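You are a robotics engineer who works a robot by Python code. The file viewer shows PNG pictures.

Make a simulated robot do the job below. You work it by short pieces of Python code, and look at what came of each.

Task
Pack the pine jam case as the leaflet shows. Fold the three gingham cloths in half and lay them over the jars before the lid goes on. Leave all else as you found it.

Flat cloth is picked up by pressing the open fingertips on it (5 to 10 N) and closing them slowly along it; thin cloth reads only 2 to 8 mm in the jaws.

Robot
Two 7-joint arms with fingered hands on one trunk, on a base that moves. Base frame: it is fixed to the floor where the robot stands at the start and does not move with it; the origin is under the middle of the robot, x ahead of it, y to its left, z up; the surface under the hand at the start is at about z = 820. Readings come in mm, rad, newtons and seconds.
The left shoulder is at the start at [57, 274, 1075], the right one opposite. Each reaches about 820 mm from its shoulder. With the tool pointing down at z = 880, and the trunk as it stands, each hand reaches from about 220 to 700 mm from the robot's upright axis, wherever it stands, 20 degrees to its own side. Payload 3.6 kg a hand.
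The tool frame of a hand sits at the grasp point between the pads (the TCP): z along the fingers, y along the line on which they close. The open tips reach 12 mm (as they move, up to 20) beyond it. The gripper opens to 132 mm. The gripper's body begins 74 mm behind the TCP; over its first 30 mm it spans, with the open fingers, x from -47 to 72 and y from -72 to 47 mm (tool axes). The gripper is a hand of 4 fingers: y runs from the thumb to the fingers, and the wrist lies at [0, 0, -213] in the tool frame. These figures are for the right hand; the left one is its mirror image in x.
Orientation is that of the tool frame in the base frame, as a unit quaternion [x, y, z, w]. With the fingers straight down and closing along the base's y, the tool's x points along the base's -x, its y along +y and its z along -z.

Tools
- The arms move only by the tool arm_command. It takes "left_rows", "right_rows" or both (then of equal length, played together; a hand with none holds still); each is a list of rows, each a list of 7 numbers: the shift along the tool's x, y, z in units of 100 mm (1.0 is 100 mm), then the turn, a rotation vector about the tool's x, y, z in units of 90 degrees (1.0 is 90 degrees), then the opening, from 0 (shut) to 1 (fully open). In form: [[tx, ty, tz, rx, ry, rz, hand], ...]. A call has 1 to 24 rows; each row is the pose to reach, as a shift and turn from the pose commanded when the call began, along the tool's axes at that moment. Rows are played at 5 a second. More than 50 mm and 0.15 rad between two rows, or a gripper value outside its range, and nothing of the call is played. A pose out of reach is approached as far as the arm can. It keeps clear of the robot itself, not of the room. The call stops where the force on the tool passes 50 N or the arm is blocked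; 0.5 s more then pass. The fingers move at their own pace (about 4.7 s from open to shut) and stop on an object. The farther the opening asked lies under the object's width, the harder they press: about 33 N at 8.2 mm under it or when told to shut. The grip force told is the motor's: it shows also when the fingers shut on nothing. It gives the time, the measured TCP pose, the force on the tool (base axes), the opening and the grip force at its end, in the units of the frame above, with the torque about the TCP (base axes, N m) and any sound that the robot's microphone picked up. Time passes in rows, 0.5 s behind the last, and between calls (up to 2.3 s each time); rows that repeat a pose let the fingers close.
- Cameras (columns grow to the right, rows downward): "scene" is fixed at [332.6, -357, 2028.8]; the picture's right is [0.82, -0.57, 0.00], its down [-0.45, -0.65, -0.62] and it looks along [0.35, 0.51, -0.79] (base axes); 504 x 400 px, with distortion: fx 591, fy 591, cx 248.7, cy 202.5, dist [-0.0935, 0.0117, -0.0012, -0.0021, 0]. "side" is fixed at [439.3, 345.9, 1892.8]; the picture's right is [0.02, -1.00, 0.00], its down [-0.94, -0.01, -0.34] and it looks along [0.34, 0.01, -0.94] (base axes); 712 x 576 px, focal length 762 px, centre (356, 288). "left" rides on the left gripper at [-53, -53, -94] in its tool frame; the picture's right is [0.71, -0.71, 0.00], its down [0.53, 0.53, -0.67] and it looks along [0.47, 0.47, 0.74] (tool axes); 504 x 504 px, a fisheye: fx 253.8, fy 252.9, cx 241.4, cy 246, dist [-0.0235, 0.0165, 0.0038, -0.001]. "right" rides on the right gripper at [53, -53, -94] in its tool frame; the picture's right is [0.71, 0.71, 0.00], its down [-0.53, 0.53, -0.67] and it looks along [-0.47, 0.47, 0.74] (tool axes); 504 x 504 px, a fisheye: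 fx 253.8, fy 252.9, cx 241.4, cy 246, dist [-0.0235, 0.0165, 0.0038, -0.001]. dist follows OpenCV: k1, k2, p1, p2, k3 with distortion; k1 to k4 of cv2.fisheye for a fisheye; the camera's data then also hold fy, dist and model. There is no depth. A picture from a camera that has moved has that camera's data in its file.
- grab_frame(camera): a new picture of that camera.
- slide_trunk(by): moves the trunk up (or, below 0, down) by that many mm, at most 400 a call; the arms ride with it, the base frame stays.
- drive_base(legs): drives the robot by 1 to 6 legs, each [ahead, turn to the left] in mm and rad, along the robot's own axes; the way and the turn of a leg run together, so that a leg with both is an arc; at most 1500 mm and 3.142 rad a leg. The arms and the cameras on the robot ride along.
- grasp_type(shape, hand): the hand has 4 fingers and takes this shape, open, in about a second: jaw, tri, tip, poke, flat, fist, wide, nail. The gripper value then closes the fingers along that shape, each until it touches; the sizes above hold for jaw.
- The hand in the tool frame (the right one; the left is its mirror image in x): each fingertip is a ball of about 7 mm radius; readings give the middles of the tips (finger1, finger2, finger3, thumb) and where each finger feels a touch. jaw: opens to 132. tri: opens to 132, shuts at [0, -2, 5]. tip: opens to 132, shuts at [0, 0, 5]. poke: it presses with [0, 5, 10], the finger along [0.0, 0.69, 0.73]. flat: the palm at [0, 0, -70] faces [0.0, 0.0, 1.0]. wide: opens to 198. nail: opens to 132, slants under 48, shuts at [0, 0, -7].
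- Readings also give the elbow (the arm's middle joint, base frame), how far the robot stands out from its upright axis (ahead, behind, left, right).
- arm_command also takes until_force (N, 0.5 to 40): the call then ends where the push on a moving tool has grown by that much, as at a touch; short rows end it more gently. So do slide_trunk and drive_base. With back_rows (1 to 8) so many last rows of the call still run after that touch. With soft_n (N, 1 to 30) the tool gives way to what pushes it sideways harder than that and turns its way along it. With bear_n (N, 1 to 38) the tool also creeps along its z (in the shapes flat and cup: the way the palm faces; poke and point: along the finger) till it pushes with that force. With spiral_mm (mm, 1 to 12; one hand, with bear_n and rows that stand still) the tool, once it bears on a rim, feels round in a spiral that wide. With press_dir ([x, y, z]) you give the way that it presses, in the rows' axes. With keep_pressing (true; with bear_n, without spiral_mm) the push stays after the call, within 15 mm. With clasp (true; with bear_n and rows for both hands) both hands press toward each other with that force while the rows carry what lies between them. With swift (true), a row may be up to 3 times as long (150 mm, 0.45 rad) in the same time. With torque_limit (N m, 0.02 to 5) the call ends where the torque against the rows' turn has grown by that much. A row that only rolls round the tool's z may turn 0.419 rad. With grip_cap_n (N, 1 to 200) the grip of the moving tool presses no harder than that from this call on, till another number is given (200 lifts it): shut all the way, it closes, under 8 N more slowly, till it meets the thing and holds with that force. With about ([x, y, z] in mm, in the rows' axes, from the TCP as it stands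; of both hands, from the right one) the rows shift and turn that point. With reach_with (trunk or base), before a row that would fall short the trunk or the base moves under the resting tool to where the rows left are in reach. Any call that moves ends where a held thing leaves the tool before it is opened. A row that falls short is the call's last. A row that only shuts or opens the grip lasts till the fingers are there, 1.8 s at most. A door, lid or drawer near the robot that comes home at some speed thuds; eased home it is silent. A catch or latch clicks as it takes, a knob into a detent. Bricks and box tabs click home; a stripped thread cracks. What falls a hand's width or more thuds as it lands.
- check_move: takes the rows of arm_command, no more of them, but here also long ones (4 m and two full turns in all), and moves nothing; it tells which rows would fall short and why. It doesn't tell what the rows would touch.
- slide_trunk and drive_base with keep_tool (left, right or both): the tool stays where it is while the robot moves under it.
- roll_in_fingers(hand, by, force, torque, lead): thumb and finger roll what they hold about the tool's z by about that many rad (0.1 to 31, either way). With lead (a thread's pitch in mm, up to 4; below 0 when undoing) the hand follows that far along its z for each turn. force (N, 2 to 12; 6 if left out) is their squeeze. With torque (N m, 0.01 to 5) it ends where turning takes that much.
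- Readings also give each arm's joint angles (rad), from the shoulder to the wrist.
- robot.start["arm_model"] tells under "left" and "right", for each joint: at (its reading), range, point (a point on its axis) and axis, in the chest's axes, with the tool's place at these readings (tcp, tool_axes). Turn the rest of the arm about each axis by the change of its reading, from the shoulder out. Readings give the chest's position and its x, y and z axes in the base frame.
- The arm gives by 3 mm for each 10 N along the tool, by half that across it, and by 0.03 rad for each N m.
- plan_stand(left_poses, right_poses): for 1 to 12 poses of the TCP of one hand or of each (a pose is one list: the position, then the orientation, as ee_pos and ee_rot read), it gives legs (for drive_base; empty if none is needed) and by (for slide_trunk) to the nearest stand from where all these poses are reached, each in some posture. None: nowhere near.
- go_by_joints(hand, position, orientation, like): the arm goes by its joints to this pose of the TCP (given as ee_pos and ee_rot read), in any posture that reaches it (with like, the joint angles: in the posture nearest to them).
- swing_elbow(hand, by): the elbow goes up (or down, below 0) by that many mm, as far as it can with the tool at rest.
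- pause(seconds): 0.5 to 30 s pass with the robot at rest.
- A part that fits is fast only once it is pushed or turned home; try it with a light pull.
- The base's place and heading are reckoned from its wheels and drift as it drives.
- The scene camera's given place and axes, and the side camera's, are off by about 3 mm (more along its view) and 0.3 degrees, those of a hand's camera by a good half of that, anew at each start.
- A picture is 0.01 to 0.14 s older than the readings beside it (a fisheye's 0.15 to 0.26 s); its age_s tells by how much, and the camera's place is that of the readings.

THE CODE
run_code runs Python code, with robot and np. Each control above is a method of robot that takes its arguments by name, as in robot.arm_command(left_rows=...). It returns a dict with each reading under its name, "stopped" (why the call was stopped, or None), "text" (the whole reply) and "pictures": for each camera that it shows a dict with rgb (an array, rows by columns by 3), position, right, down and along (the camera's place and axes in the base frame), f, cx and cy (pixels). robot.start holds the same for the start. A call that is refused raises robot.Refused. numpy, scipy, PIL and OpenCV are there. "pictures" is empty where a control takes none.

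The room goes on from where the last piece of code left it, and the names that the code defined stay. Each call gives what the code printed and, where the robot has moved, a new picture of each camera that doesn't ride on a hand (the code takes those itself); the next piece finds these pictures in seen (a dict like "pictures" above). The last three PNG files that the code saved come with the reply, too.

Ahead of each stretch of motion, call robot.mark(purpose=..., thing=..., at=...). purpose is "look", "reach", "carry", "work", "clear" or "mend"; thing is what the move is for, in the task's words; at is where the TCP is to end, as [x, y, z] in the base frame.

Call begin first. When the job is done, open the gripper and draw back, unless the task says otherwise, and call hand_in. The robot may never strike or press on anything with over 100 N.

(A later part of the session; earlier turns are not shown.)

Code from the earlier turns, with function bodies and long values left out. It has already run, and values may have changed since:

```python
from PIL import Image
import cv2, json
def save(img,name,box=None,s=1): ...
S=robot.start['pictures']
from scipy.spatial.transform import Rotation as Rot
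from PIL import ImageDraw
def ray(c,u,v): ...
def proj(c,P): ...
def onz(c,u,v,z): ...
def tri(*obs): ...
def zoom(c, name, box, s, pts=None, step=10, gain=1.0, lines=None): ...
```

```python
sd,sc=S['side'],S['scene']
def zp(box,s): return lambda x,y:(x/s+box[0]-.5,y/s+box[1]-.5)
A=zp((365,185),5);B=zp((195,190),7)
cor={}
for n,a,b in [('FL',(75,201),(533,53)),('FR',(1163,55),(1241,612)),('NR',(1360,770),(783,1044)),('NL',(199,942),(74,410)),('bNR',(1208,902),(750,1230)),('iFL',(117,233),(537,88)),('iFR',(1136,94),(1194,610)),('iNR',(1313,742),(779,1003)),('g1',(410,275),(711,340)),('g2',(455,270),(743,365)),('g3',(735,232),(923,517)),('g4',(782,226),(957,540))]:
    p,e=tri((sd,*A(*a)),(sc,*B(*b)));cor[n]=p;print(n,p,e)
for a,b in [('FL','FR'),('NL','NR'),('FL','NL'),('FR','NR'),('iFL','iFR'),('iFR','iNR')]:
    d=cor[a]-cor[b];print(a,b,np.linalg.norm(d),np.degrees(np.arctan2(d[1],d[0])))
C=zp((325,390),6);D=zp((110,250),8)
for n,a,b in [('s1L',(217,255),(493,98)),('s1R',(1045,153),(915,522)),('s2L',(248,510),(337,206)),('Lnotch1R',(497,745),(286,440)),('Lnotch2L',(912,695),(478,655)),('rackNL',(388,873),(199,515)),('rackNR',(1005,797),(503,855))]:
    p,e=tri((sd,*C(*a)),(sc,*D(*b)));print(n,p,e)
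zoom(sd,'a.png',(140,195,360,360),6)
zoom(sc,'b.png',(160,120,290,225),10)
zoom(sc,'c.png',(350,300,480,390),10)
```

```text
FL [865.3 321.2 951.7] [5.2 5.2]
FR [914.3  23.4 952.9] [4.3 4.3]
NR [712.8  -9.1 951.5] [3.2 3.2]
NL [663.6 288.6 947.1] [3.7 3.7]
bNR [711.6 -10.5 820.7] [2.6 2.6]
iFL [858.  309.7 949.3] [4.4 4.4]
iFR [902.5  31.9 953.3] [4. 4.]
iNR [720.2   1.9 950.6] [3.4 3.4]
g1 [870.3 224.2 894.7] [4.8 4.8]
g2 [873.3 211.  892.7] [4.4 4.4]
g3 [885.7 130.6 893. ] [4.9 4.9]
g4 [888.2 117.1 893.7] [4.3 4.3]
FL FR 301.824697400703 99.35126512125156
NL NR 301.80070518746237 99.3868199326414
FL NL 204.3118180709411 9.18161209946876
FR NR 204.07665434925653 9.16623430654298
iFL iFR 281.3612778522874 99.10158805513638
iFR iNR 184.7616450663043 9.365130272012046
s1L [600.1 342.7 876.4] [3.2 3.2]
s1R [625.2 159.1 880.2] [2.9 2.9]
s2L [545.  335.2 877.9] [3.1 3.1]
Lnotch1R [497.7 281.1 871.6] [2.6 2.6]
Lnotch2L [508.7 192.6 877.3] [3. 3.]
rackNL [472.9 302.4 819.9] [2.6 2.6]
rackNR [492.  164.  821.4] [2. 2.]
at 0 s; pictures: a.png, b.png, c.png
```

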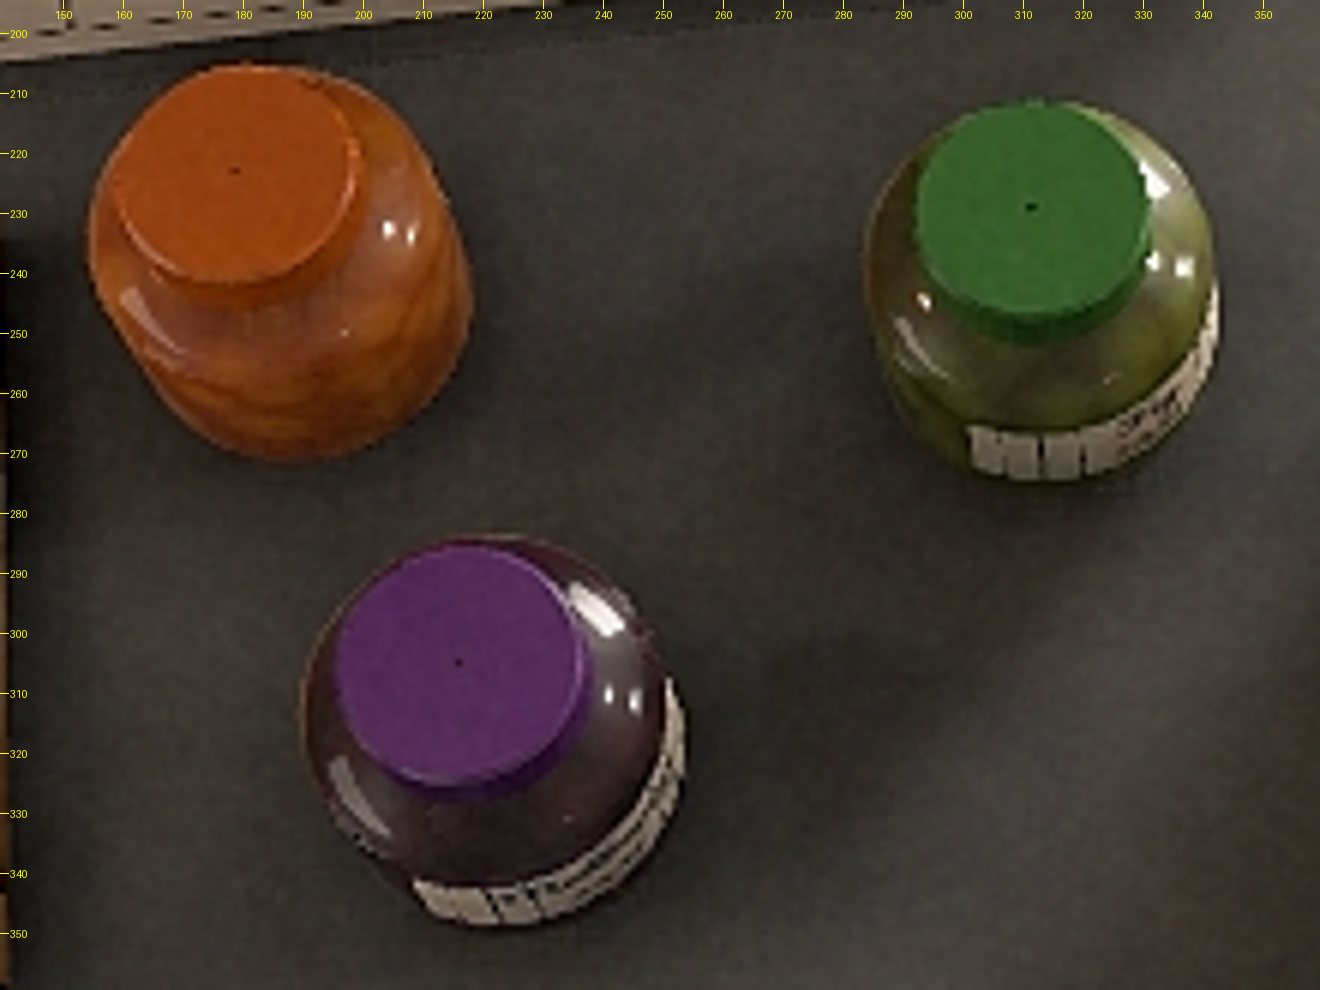

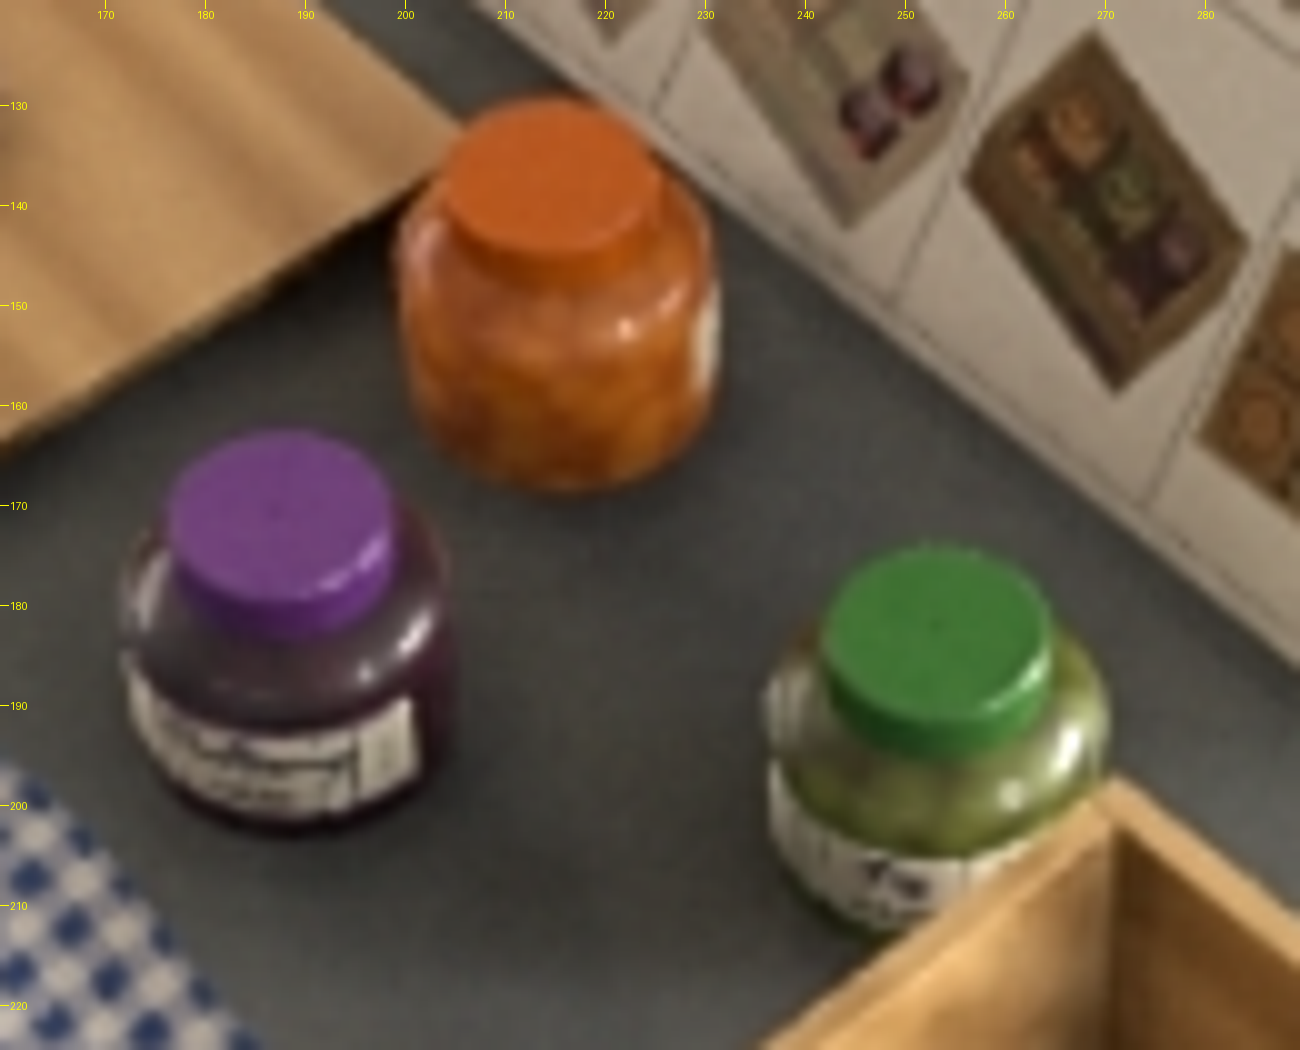

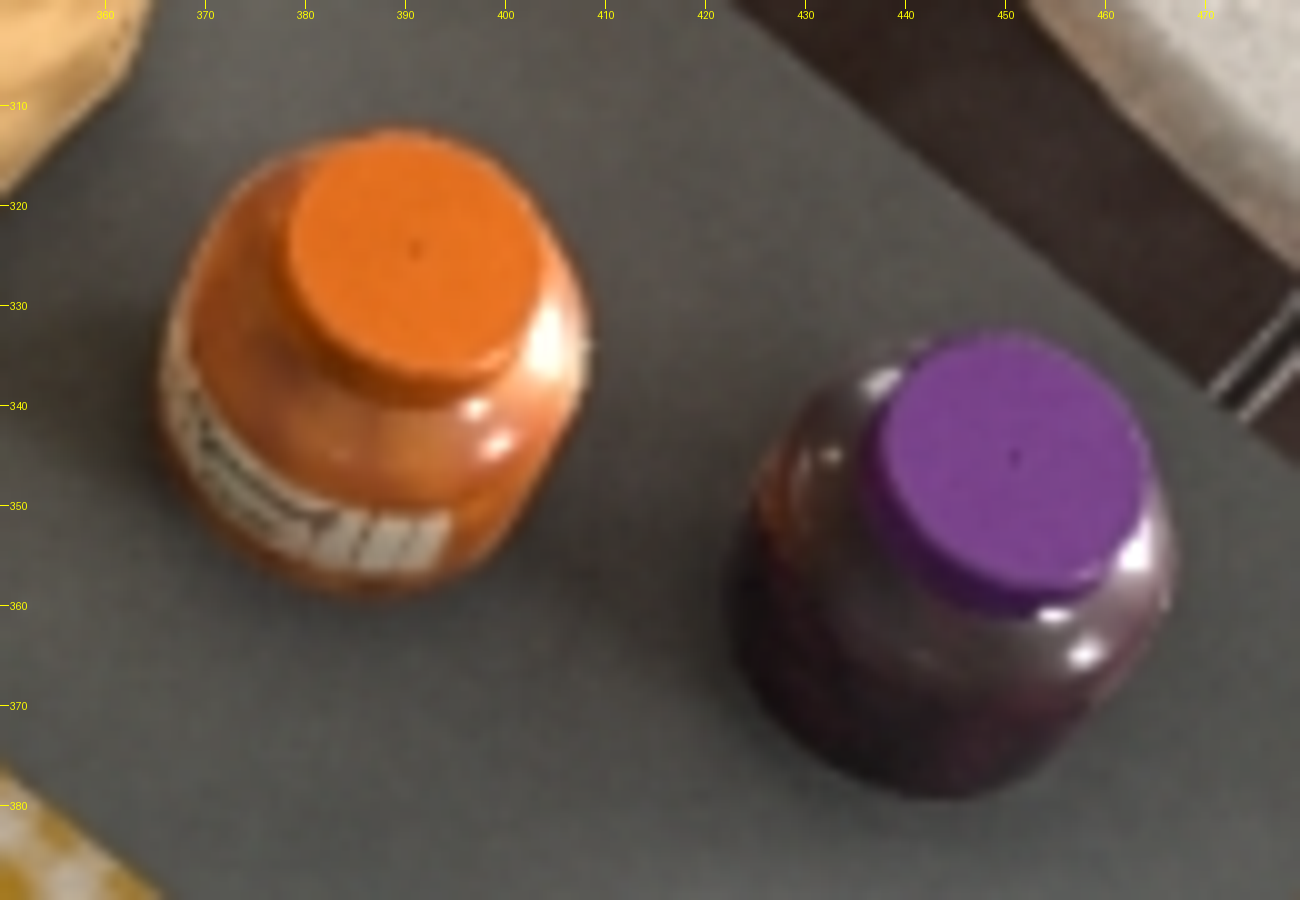

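```python
zoom(sd,'a.png',(530,150,712,520),4)
zoom(sc,'b.png',(0,70,220,300),6)
zoom(sd,'c.png',(0,215,340,576),4)
```

```text
at 0 s; pictures: a.png, b.png, c.png
```

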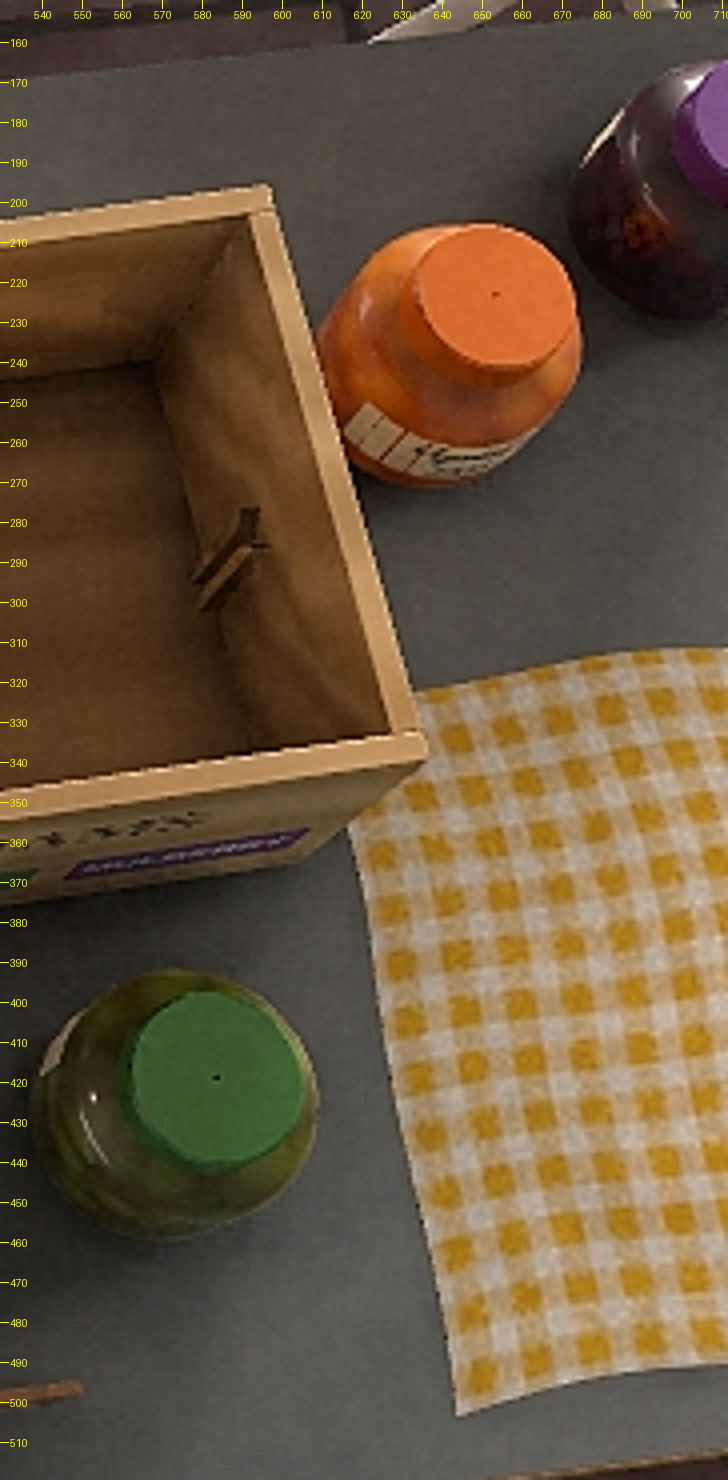

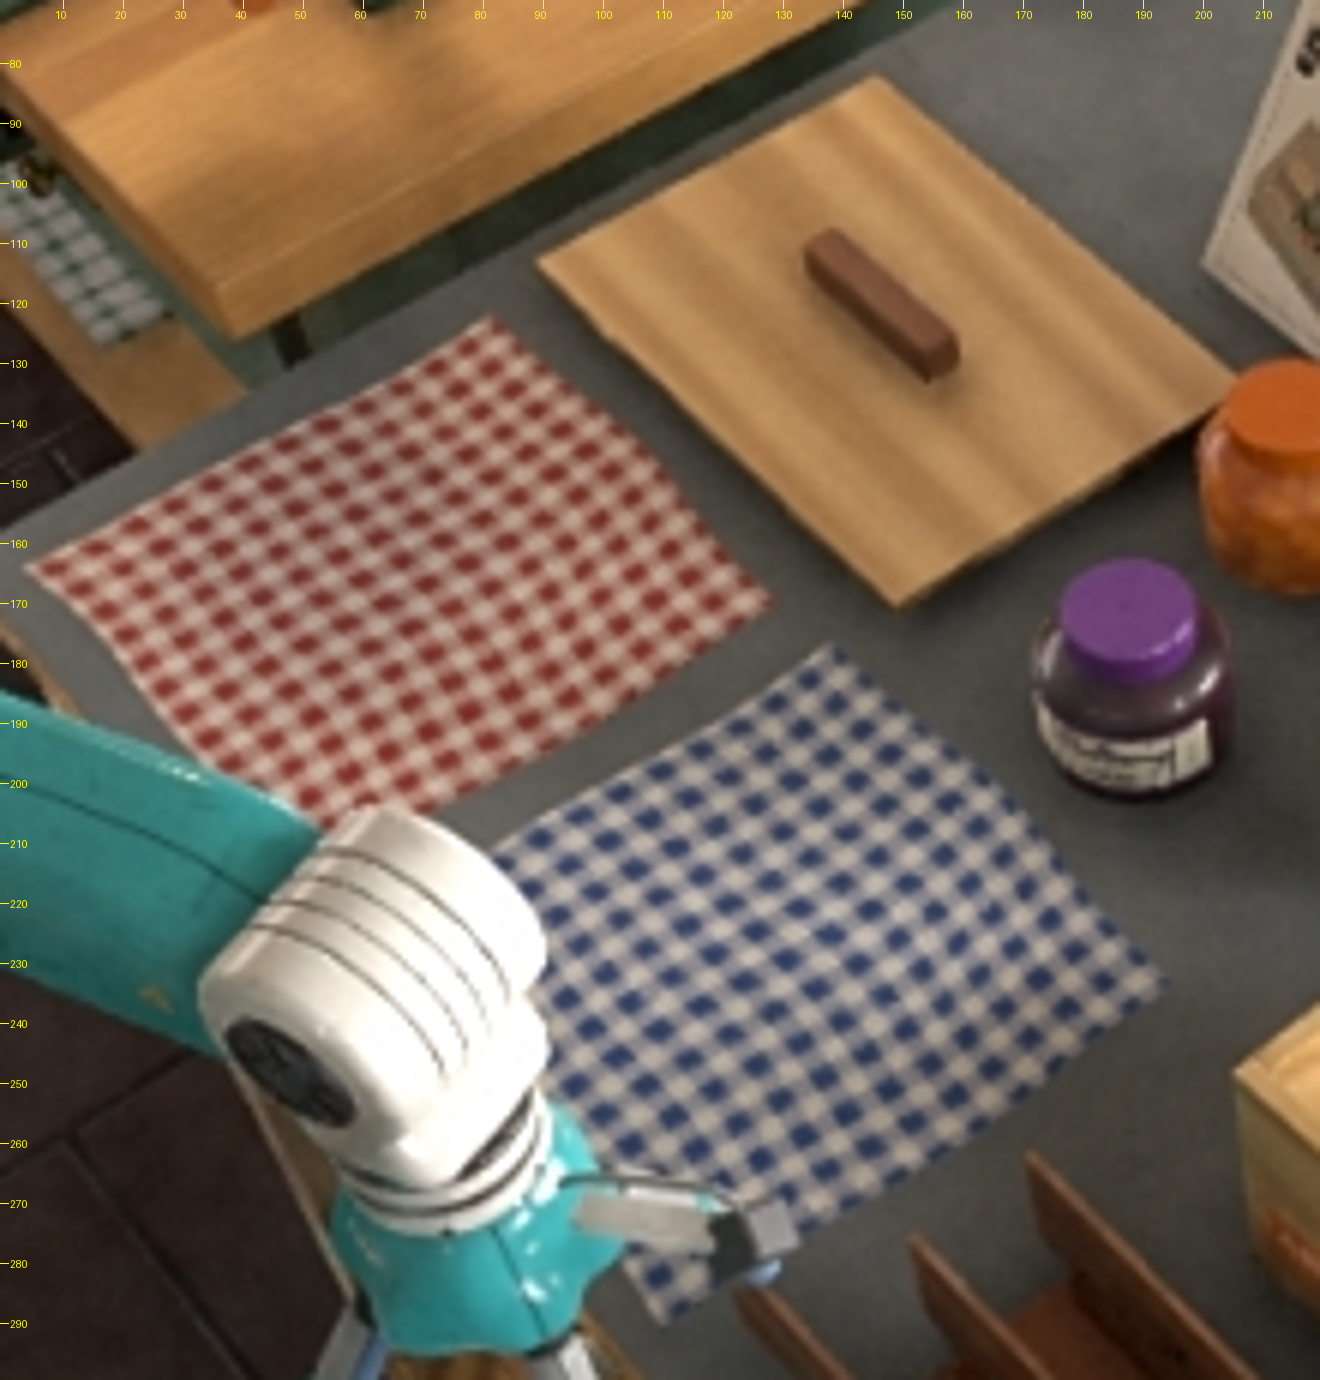

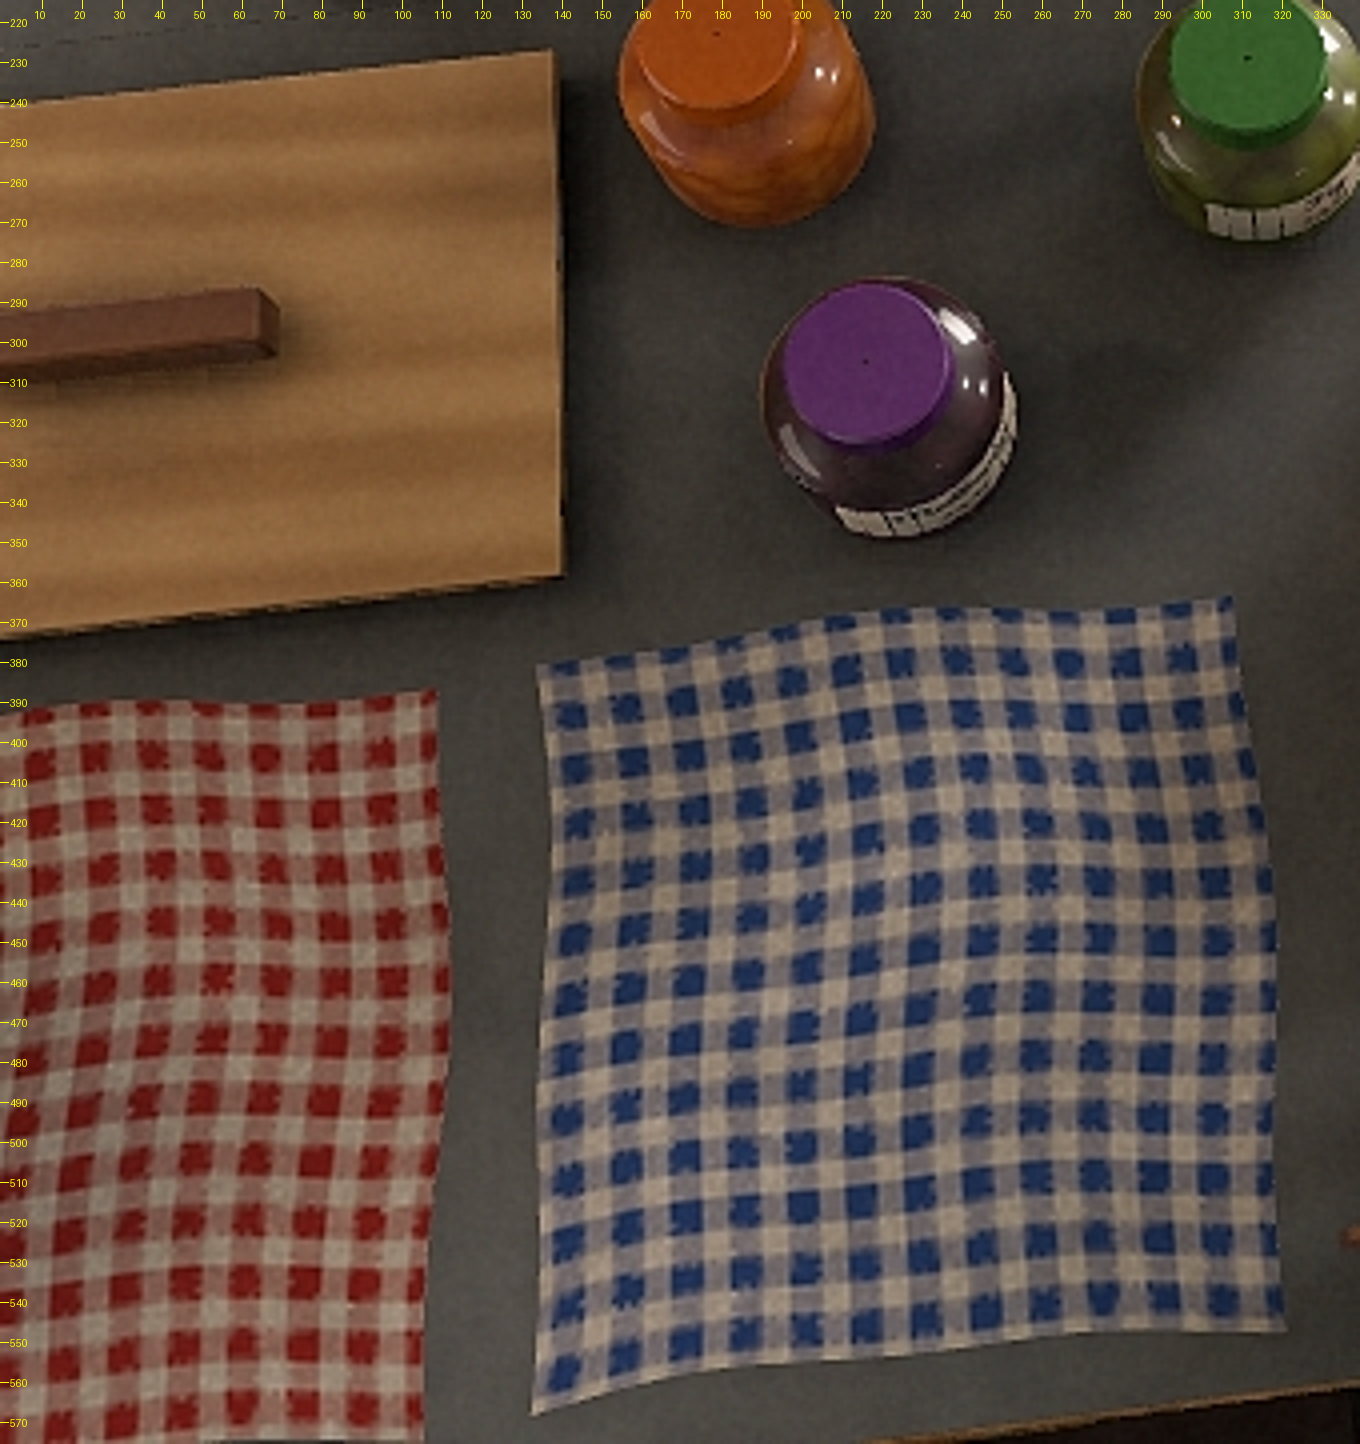

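```python
a1=zp((140,195),6);b1=zp((160,120),10);c1=zp((350,300),10);a2=zp((530,150),4);b2=zp((0,70),6);c2=zp((0,215),4)
pairs={'O1':(a1(235,171),b1(552,175)),'G1':(a1(1031,207),b1(935,626)),'P1':(a1(459,662),b1(275,512)),'O2':(a2(495,294),c1(415,248)),'G2':(a2(216,1078),D(1114,813)),
'lidNR':(c2(562,574),b2(895,602)),'hFR':(c2(259,288),b2(958,335)),'hNR':(c2(258,340),b2(927,350)),'bFR':(c2(1233,596),b2(1171,985)),'bFL':(c2(537,665),b2(832,643)),'rFR':(c2(436,688),b2(774,601)),'bNR':(c2(1287,1331),b2(665,1325))}
P={}
for n,(a,b) in pairs.items():
    p,e=tri((sd,*a),(sc,*b));P[n]=p;print(n,p,e)
print('P2',onz(sc,*c1(1015,458),915))
for n,q in [('rFL',(492,315)),('rNL',(23,568)),('lidFL',(876,74)),('lidNL',(535,261))]: print(n,onz(sc,*b2(*q),820 if n[0]=='r' else 835))
for q in [(833,228),(804,245),(958,335),(927,350)]: print('h',onz(sc,*b2(*q),858))
print('bNL',onz(sd,*c2(531,1415),820),'lidFR',onz(sd,*c2(552,49),835))
print('yNL',onz(sd,*a2(457,1415),820),'yFL',onz(sc,*B(912,1153),820))
rc=S['right']
for q in [(252,161),(587,365),(397,609),(139,461),(218,110),(92,640)]: print('y',onz(rc,q[0]/2.5-.5,q[1]/2.5-.5,820))
print('edge',onz(sd,*c2(870,1441),820),onz(sd,*a2(728,1450),820))
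print('leaflet',onz(sd,82,210,820),onz(sd,351,182,820),tri((sd,14,18),(sc,237,19)))
print('cap dia',np.linalg.norm(onz(sd,*a1(916,207),915)-onz(sd,*a1(1148,207),915)),'jar',np.linalg.norm(onz(sd,*a1(864,250),880)-onz(sd,*a1(1218,250),880)))
print('long',onz(sd,*C(65,802),877),onz(sd,*C(1352,640),877),onz(sd,*C(485,750),877),onz(sd,*C(935,695),877))
print('s1',onz(sd,*C(217,255),877),onz(sd,*C(1045,153),877))
print('s2',onz(sd,*C(248,510),877),onz(sd,*C(1092,403),877))
```

```text
O1 [889.7 607.8 894.8] [5. 5.]
G1 [881.2 416.7 900.6] [4.5 4.5]
P1 [766.2 544.2 897.6] [4.7 4.7]
O2 [897.5 -69.7 902.9] [4.3 4.3]
G2 [617.5  52.4 899.8] [3.4 3.4]
lidNR [708.1 661.4 827.1] [4. 4.]
hFR [808.8 779.2 843.9] [4.8 4.8]
hNR [789.2 775.6 846.8] [3.4 3.4]
bFR [706.9 420.9 812. ] [4.7 4.7]
bFL [679.  672.7 807.2] [4.2 4.2]
rFR [668.5 707.  811. ] [4.8 4.8]
bNR [455.9 393.3 811.8] [2.8 2.8]
P2 [ 956.  -180.2  915. ]
rFL [632.3 943.6 820. ]
rNL [381.8 916.4 820. ]
lidFL [864.8 976.8 835. ]
lidNL [661.7 950.1 835. ]
h [784.  863.1 858. ]
h [767.  860.5 858. ]
h [798.1 764.6 858. ]
h [781.3 764.1 858. ]
bNL [428.3 641.6 820. ] lidFR [915.3 685.8 835. ]
yNL [522.1 -43.9 820. ] yFL [766. -19. 820.]
y [ 549.4 -289.9  820. ]
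y [521.8 -45.3 820. ]
y [771.9 -18.2 820. ]
y [ 797.8 -266.5  820. ]
y [ 535.4 -330.   820. ]
y [1071.  -260.7  820. ]
edge [422.1 528.9 820. ] [ 512.1 -134.3  820. ]
leaflet [949.1 780.2 820. ] [1004.5  362.8  820. ] (array([1094. ,  800.9, 1076.9]), array([6.3, 6.3]))
cap dia 54.305570330691786 jar 85.52960614969595
long [486.9 373.  877. ] [524.6  97.1 877. ] [498.9 283.7 877. ] [511.8 187.2 877. ]
s1 [603.2 342.3 877. ] [628.7 158.1 877. ]
s2 [548.2 334.8 877. ] [574.  150.4 877. ]
at 0 s; pictures: none, as the robot has not moved
```

```python
lc=S['left'];rc=S['right']
zoom(lc,'a.png',(150,0,450,260),4.5,gain=1.6)
zoom(rc,'b.png',(70,0,430,260),4,gain=1.6)
zoom(sc,'c.png',(0,200,220,400),6,gain=1.4)
def Rdown(yaw):
    # yaw (deg) about base z from the start orientation
    return Rot.from_euler('z',yaw,degrees=True)*Rot.from_quat([0,1,0,0])
def pose(p,yaw): return list(map(float,p))+list(Rdown(yaw).as_quat())
def ps(**k):
    r=robot.plan_stand(**k); print(r['text'] if isinstance(r,dict) and 'text' in r else r)
ps(left_poses=[pose((789,156,875),-36)])
ps(right_poses=[pose((789,156,875),54)])
ps(left_poses=[pose((890,608,895),0),pose((820,255,905),-36),pose((850,70,905),-36),pose((506,235,870),-36)],right_poses=[pose((965,-178,895),0),pose((820,255,905),54),pose((617,52,895),0)])
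ps(left_poses=[pose((890,608,895),0),pose((820,255,905),-36),pose((788,818,840),0),pose((528,810,825),0)])
```

```text
legs: [[0.0, -0.464], [167.7, 0.0], [0.0, -0.059]]
by: 0.0
legs: [[0.0, 0.785], [106.1, 0.0], [0.0, 0.262]]
by: 0.0
legs: None
by: None
legs: [[0.0, 1.25], [474.3, 0.0], [0.0, -2.82]]
by: 0.0
at 0 s; pictures: scene, side, a.png, b.png, c.png
```

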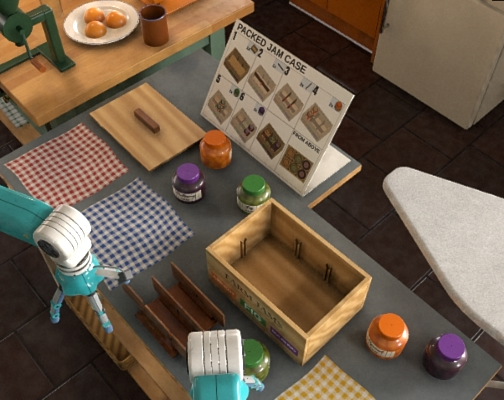

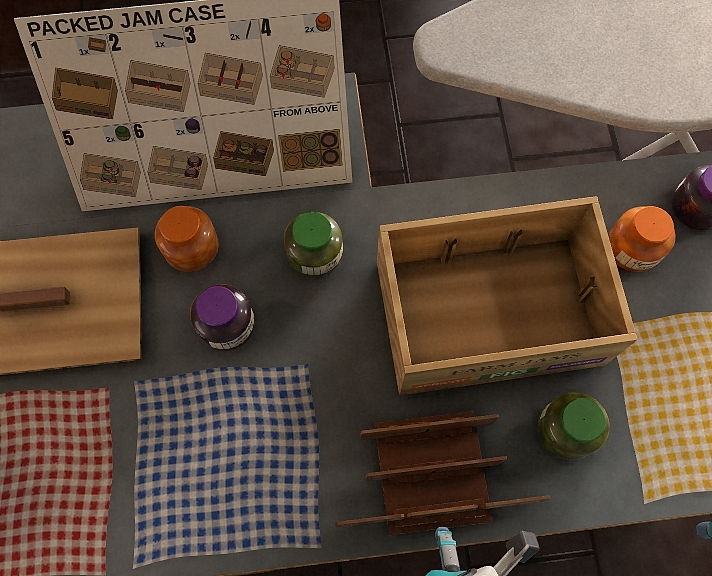

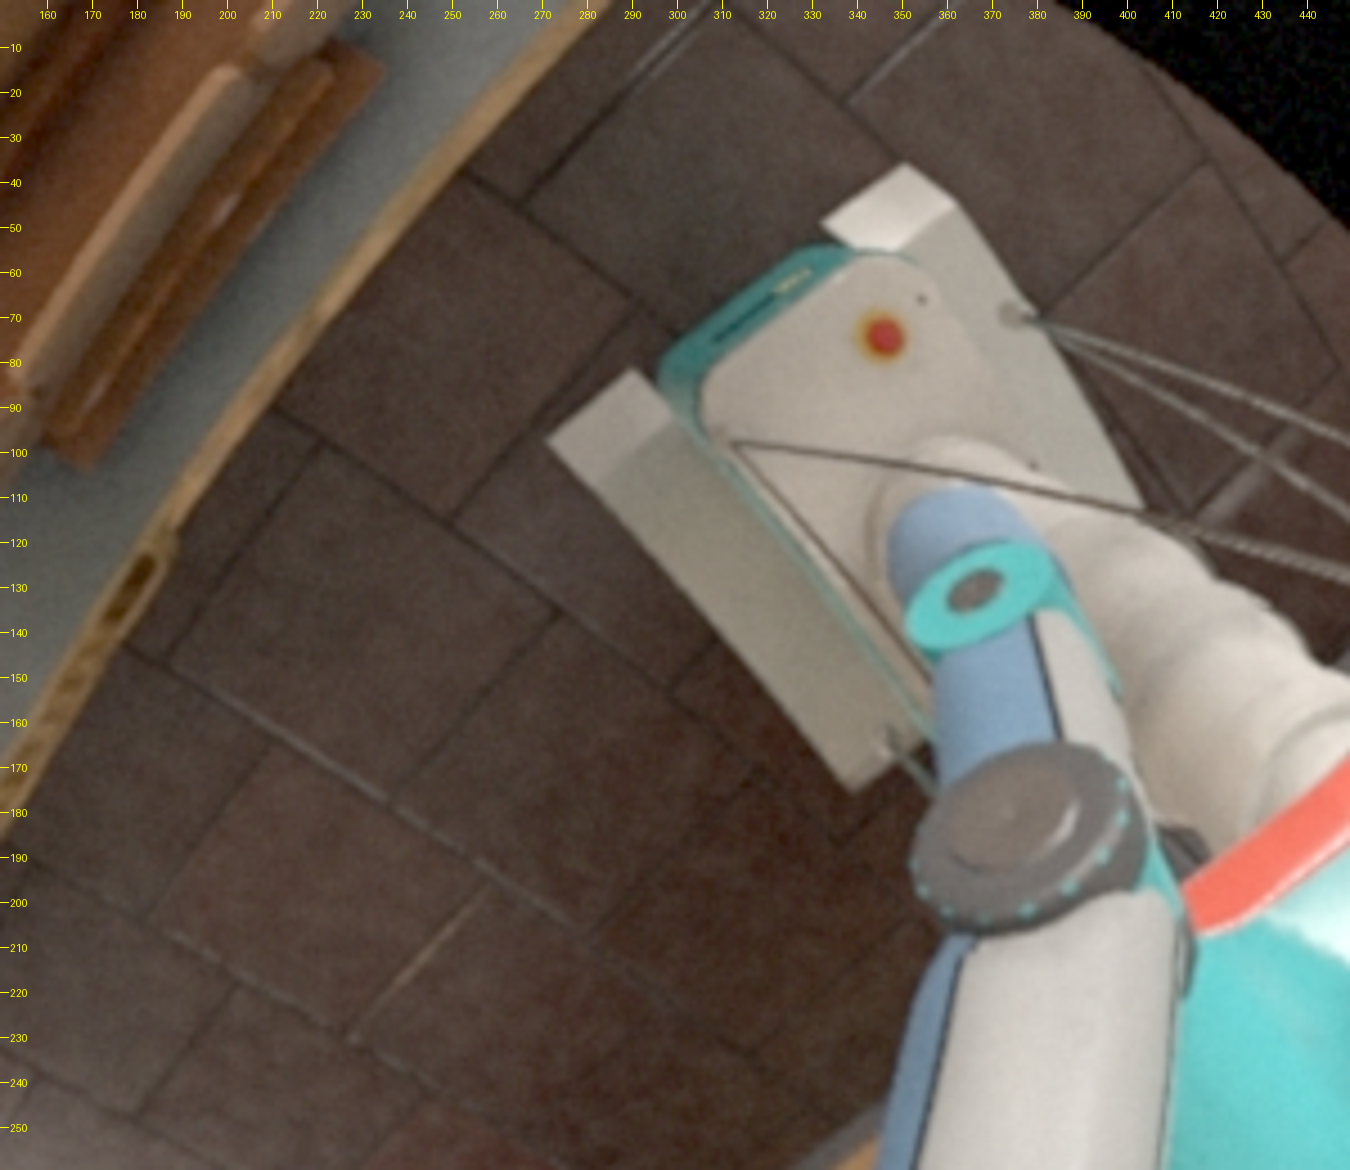

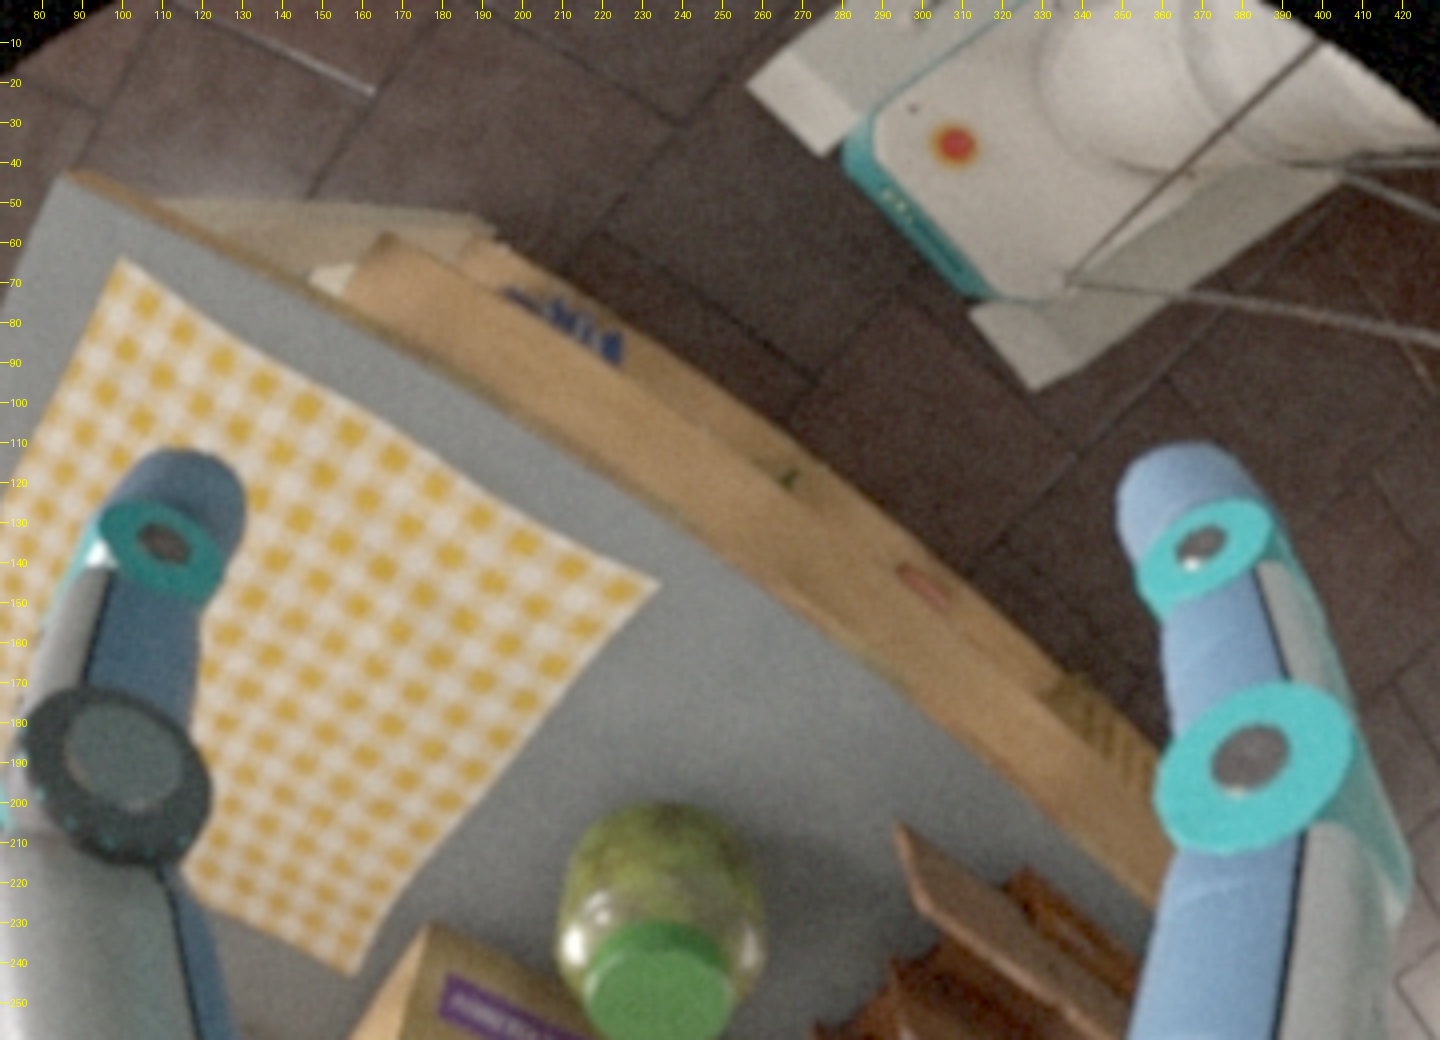

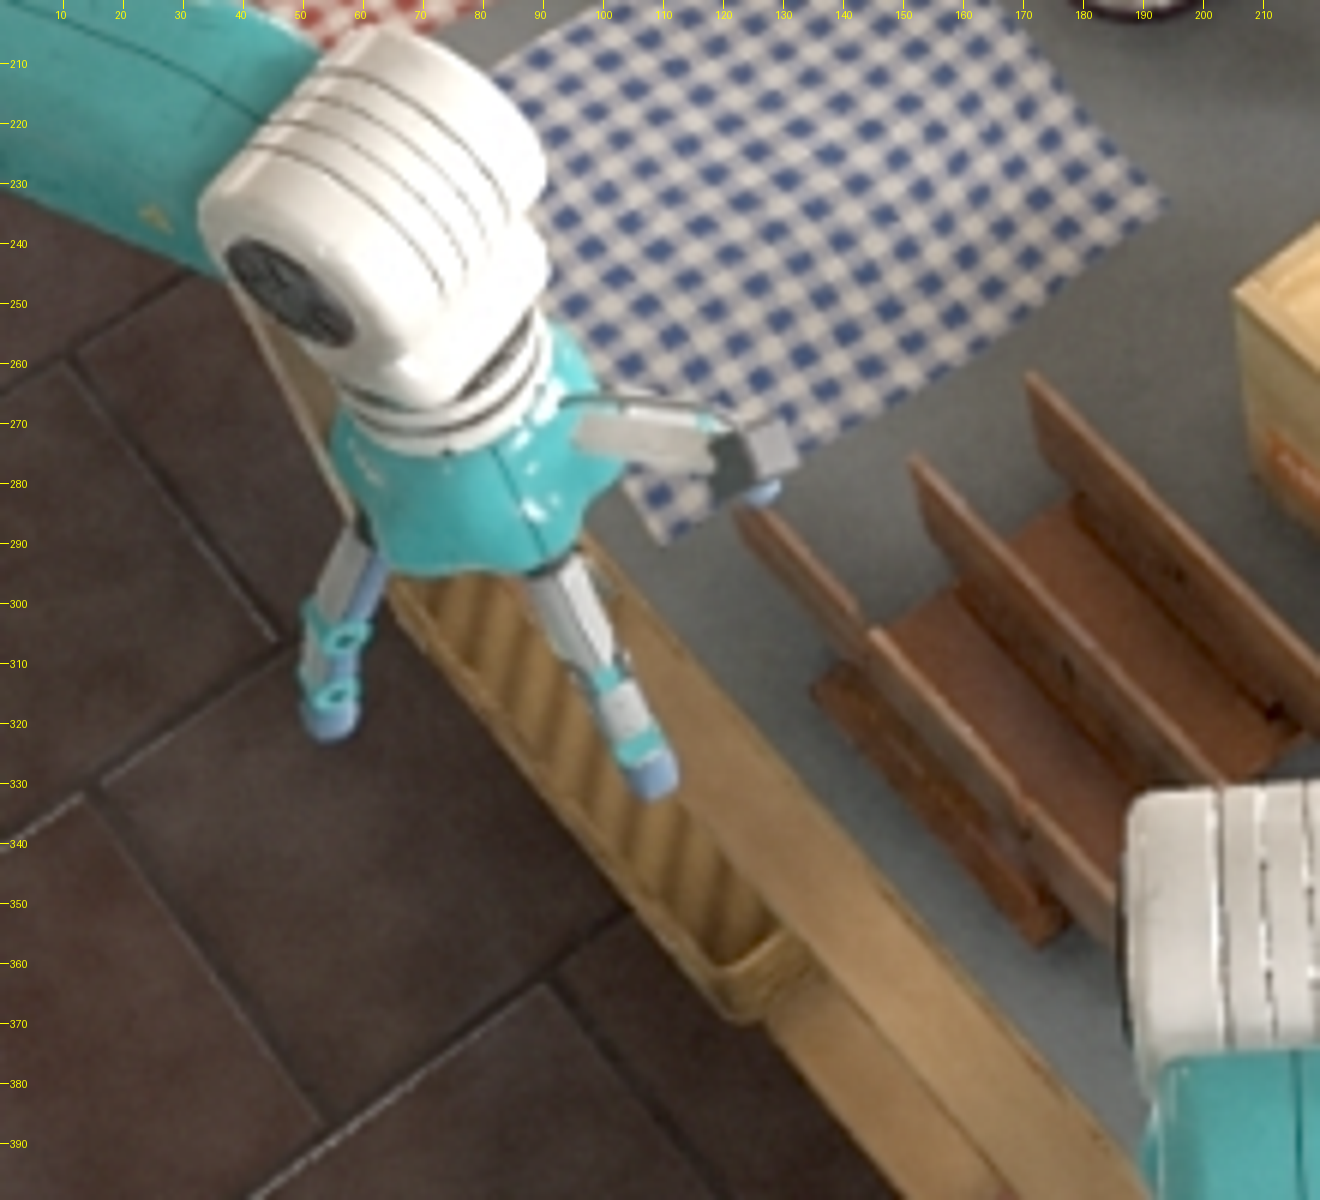

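```python
L_=zp((150,0),4.5);R_=zp((70,0),4);S_=zp((0,200),6)
for n,a,b in [('FLout',(546,440),(1033,392)),('FLin',(634,368),(970,314)),('FRin',(821,222),(822,157)),('FRout',(905,162),(745,85)),('btn',(884,339),(954,146))]:
    print(n,*tri((lc,*L_(*a)),(rc,*R_(*b))))
for z in (100,150,200,300,400,500):
    print(z,'lowshelf R',onz(rc,*R_(500,240),z),onz(rc,*R_(1160,750),z),' scene',onz(sc,*S_(770,1020),z),onz(sc,*S_(905,1198),z))
for z in (400,500,600,700):
    print(z,'upshelf R',onz(rc,*R_(385,233),z),onz(rc,*R_(1040,700),z),' scene',onz(sc,*S_(825,975),z),onz(sc,*S_(1015,1198),z))
for z in (200,300,400,500): print('basket',z,onz(sc,*S_(720,985),z),onz(sc,*S_(390,590),z),onz(lc,*L_(178,545),z),onz(lc,*L_(0,835),z))
print(onz(rc,*R_(497,232),0))
```

```text
FLout [262.2 219.9 127.3] [2.2 2.2]
FLin [257.6 116.2 110.2] [2.5 2.5]
FRin [ 258.5 -105.4  116.8] [2.7 2.7]
FRout [ 256.8 -210.5  109.5] [3.4 3.4]
btn [183.4 -44.5 257.7] [4.5 4.5]
100 lowshelf R [ 542.5 -269.   100. ] [396.5 713.8 100. ]  scene [433.2 519.5 100. ] [446.5 385.  100. ]
150 lowshelf R [ 537.  -262.7  150. ] [397.7 675.  150. ]  scene [430.6 496.8 150. ] [443.6 365.8 150. ]
200 lowshelf R [ 531.4 -256.3  200. ] [398.9 636.3 200. ]  scene [428.  474.1 200. ] [440.6 346.5 200. ]
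300 lowshelf R [ 520.4 -243.5  300. ] [401.3 558.7 300. ]  scene [422.7 428.6 300. ] [434.7 308.1 300. ]
400 lowshelf R [ 509.4 -230.7  400. ] [403.7 481.1 400. ]  scene [417.5 383.2 400. ] [428.8 269.6 400. ]
500 lowshelf R [ 498.4 -217.9  500. ] [406.1 403.5 500. ]  scene [412.3 337.7 500. ] [422.9 231.1 500. ]
400 upshelf R [ 558.1 -302.2  400. ] [467.3 356.8 400. ]  scene [450.6 388.7 400. ] [471.5 240.8 400. ]
500 upshelf R [ 540.9 -280.3  500. ] [461.6 295.  500. ]  scene [443.3 342.9 500. ] [463.  204.1 500. ]
600 upshelf R [ 523.7 -258.5  600. ] [455.9 233.2 600. ]  scene [436.1 297.2 600. ] [454.5 167.4 600. ]
700 upshelf R [ 506.5 -236.6  700. ] [450.2 171.4 700. ]  scene [428.9 251.4 700. ] [445.9 130.7 700. ]
basket 200 [414.7 507.2 200. ] [365.3 834.8 200. ] [427.  492.5 200. ] [381.4 832.9 200. ]
basket 300 [410.2 459.9 300. ] [363.5 769.6 300. ] [428.9 461.3 300. ] [388.1 765.8 300. ]
basket 400 [405.7 412.7 400. ] [361.7 704.5 400. ] [430.7 430.2 400. ] [394.8 698.8 400. ]
basket 500 [401.2 365.4 500. ] [359.9 639.3 500. ] [432.6 399.  500. ] [401.5 631.8 500. ]
[ 548.5 -290.8    0. ]
at 0 s; pictures: none, as the robot has not moved
```

```python
ST={'last':robot.start}
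def cur(h):
    r=ST['last'];return np.array(r[h+'_ee_pos'],float),Rot.from_quat(r[h+'_ee_rot'])
def row(p0,R0,p,R,g):
    t=R0.inv().apply(np.array(p,float)-p0)/100;rv=(R0.inv()*R).as_rotvec()/(np.pi/2)
    return [*map(float,t),*map(float,rv),float(g)]
p0,R0=cur('left')
for x in (660,700,740,780,820,880):
    r=robot.check_move(left_rows=[row(p0,R0,(x,274,900),Rdown(0),1)])
    print(x,r['text'],'\n')
```

```text
660 every row is in reach
left fingertips at the last pose, as now bent (base frame): [[732.0, 274.0, 897.0], [659.0, 347.0, 897.0], [586.0, 274.0, 897.0], [659.0, 201.0, 897.0]] 

700 left hand would fall short: row 1 (row 1: the arm is stretched; short by 47.0 mm and 0.0 rad; no clear posture reaches the last pose from here; it does with the base 100.0 mm ahead and 0.0 to the left; it does with the tool turned by [0.0, -0.524, 0.0] rad about the base axes; with reach_with the robot looks for a place from which the rows are in reach)
left fingertips at the last pose, as now bent (base frame): [[772.0, 274.0, 897.0], [699.0, 347.0, 897.0], [626.0, 274.0, 897.0], [699.0, 201.0, 897.0]] 

740 left hand would fall short: row 1 (row 1: the arm is stretched; short by 92.0 mm and 0.0 rad; no clear posture reaches the last pose from here; it does with the base 200.0 mm ahead and 0.0 to the left; with reach_with the robot looks for a place from which the rows are in reach)
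left fingertips at the last pose, as now bent (base frame): [[812.0, 274.0, 897.0], [739.0, 347.0, 897.0], [666.0, 274.0, 897.0], [739.0, 201.0, 897.0]] 

780 left hand would fall short: row 1 (row 1: the arm is stretched; short by 136.0 mm and 0.0 rad; no clear posture reaches the last pose from here; it does with the base 200.0 mm ahead and 0.0 to the left; with reach_with the robot looks for a place from which the rows are in reach)
left fingertips at the last pose, as now bent (base frame): [[852.0, 274.0, 897.0], [779.0, 347.0, 897.0], [706.0, 274.0, 897.0], [779.0, 201.0, 897.0]] 

820 left hand would fall short: row 1 (row 1: the arm is stretched; short by 179.0 mm and 0.0 rad; no clear posture reaches the last pose from here; it does with the base 300.0 mm ahead and 0.0 to the left; with reach_with the robot looks for a place from which the rows are in reach)
left fingertips at the last pose, as now bent (base frame): [[892.0, 274.0, 897.0], [819.0, 347.0, 897.0], [746.0, 274.0, 897.0], [819.0, 201.0, 897.0]] 

880 left hand would fall short: row 1 (row 1: the arm is stretched; short by 242.0 mm and 0.0 rad; no clear posture reaches the last pose from here; it does with the base 300.0 mm ahead and 0.0 to the left; with reach_with the robot looks for a place from which the rows are in reach)
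left fingertips at the last pose, as now bent (base frame): [[952.0, 274.0, 897.0], [879.0, 347.0, 897.0], [806.0, 274.0, 897.0], [879.0, 201.0, 897.0]]
at 0 s; pictures: scene, side
```

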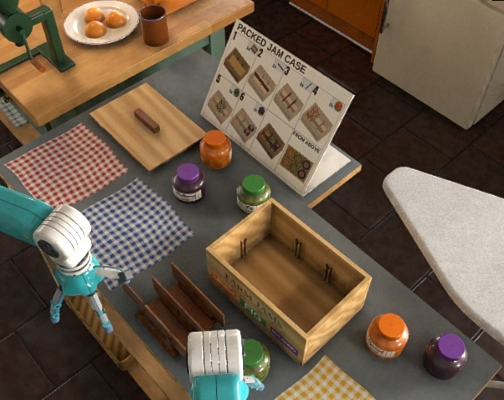

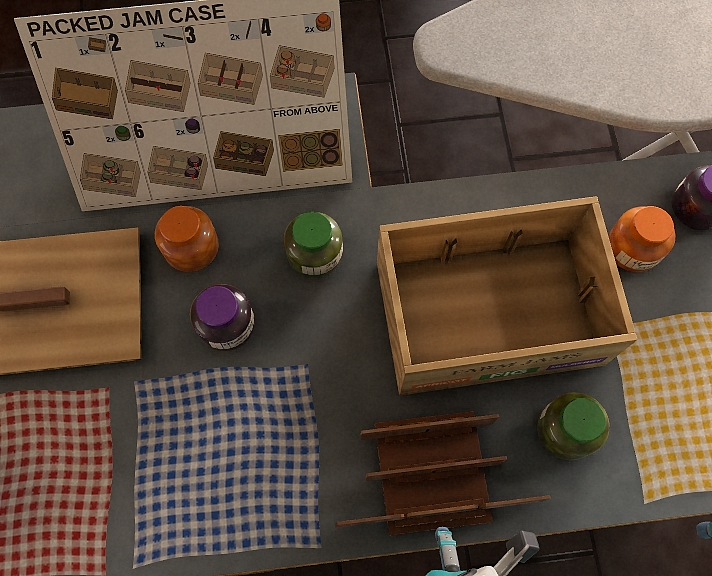

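```python
from scipy.spatial.transform import Slerp
TA=7.9
def Rz(d): return Rot.from_euler('z',d,degrees=True)
def T2W(a,b,z=0): return Rz(TA).apply([a,b,z])
def W2T(p): return Rz(-TA).apply(np.array(p,float))
def base(): return np.array(ST['last']['robot x, y, heading'],float)
def brief(r,hs=('left','right')):
    print('t',r['time'],'stopped:',r['stopped'])
    for h in hs:
        R=Rot.from_quat(r[h+'_ee_rot']);e=(R*Rdown(0).inv()).as_euler('zyx',degrees=True)
        print(h,r[h+'_ee_pos'],'yaw/tilts',e,'F',r[h+'_wrist_force'],'T',r[h+'_ft_torque'],'gap',r[h+'_finger_gap'],'gf',r[h+'_finger_force'],'q',r[h+'_joint angles'],'elb',r[h+'_elbow'])
    for l in r['text'].split('\n'):
        k=l.split(':')[0]
        if k not in robot.start and not l.startswith('at '): print('  >',l)
def do(fn,hs=('left','right'),quiet=False,**k):
    r=fn(**k)
    if 'left_ee_pos' in r: ST['last']=r
    if not quiet: brief(r,hs)
    return r
def virt(p,R,stand):
    # pose as seen from a planned stand (x,y,deg), mapped to where the robot is now
    b=base();d=np.degrees(b[2])-stand[2]
    return Rz(d).apply(np.array(p,float)-[stand[0],stand[1],0])+[b[0],b[1],0],Rz(d)*R
def chk(stand=None,**hands):
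    k={}
    for h,wps in hands.items():
        p0,R0=cur(h);rows=[]
        for p,R,g in wps:
            if stand is not None: p,R=virt(p,R,stand)
            rows.append(row(p0,R0,p,R,g))
        k[h+'_rows']=rows
    r=robot.check_move(**k);print('\n'.join(l for l in r['text'].split('\n') if 'fingertips at' not in l));return r
SA=(125,53,46)
for y0,y1 in [(-37,53),(-37,-127),(143,53),(53,143)]:
    print('---',y0,y1)
    chk(SA,right=[((506,235,960),Rdown(y0),.4),((506,235,868),Rdown(y0),.4),((506,235,1010),Rdown(y0),.4),((789,156,1010),Rdown(y0),.4),((789,156,872),Rdown(y0),.4),((789,156,1000),Rdown(y0),.4),((616,250,1000),Rdown(y0),.4),((616,250,868),Rdown(y0),.4),((616,250,1010),Rdown(y0),.4),((781,202,1010),Rdown(y1),.4),((781,202,872),Rdown(y1),.4)])
```

```text
--- -37 53
every row is in reach
--- -37 -127
every row is in reach
--- 143 53
every row is in reach
--- 53 143
every row is in reach
at 0 s; pictures: scene, side
```

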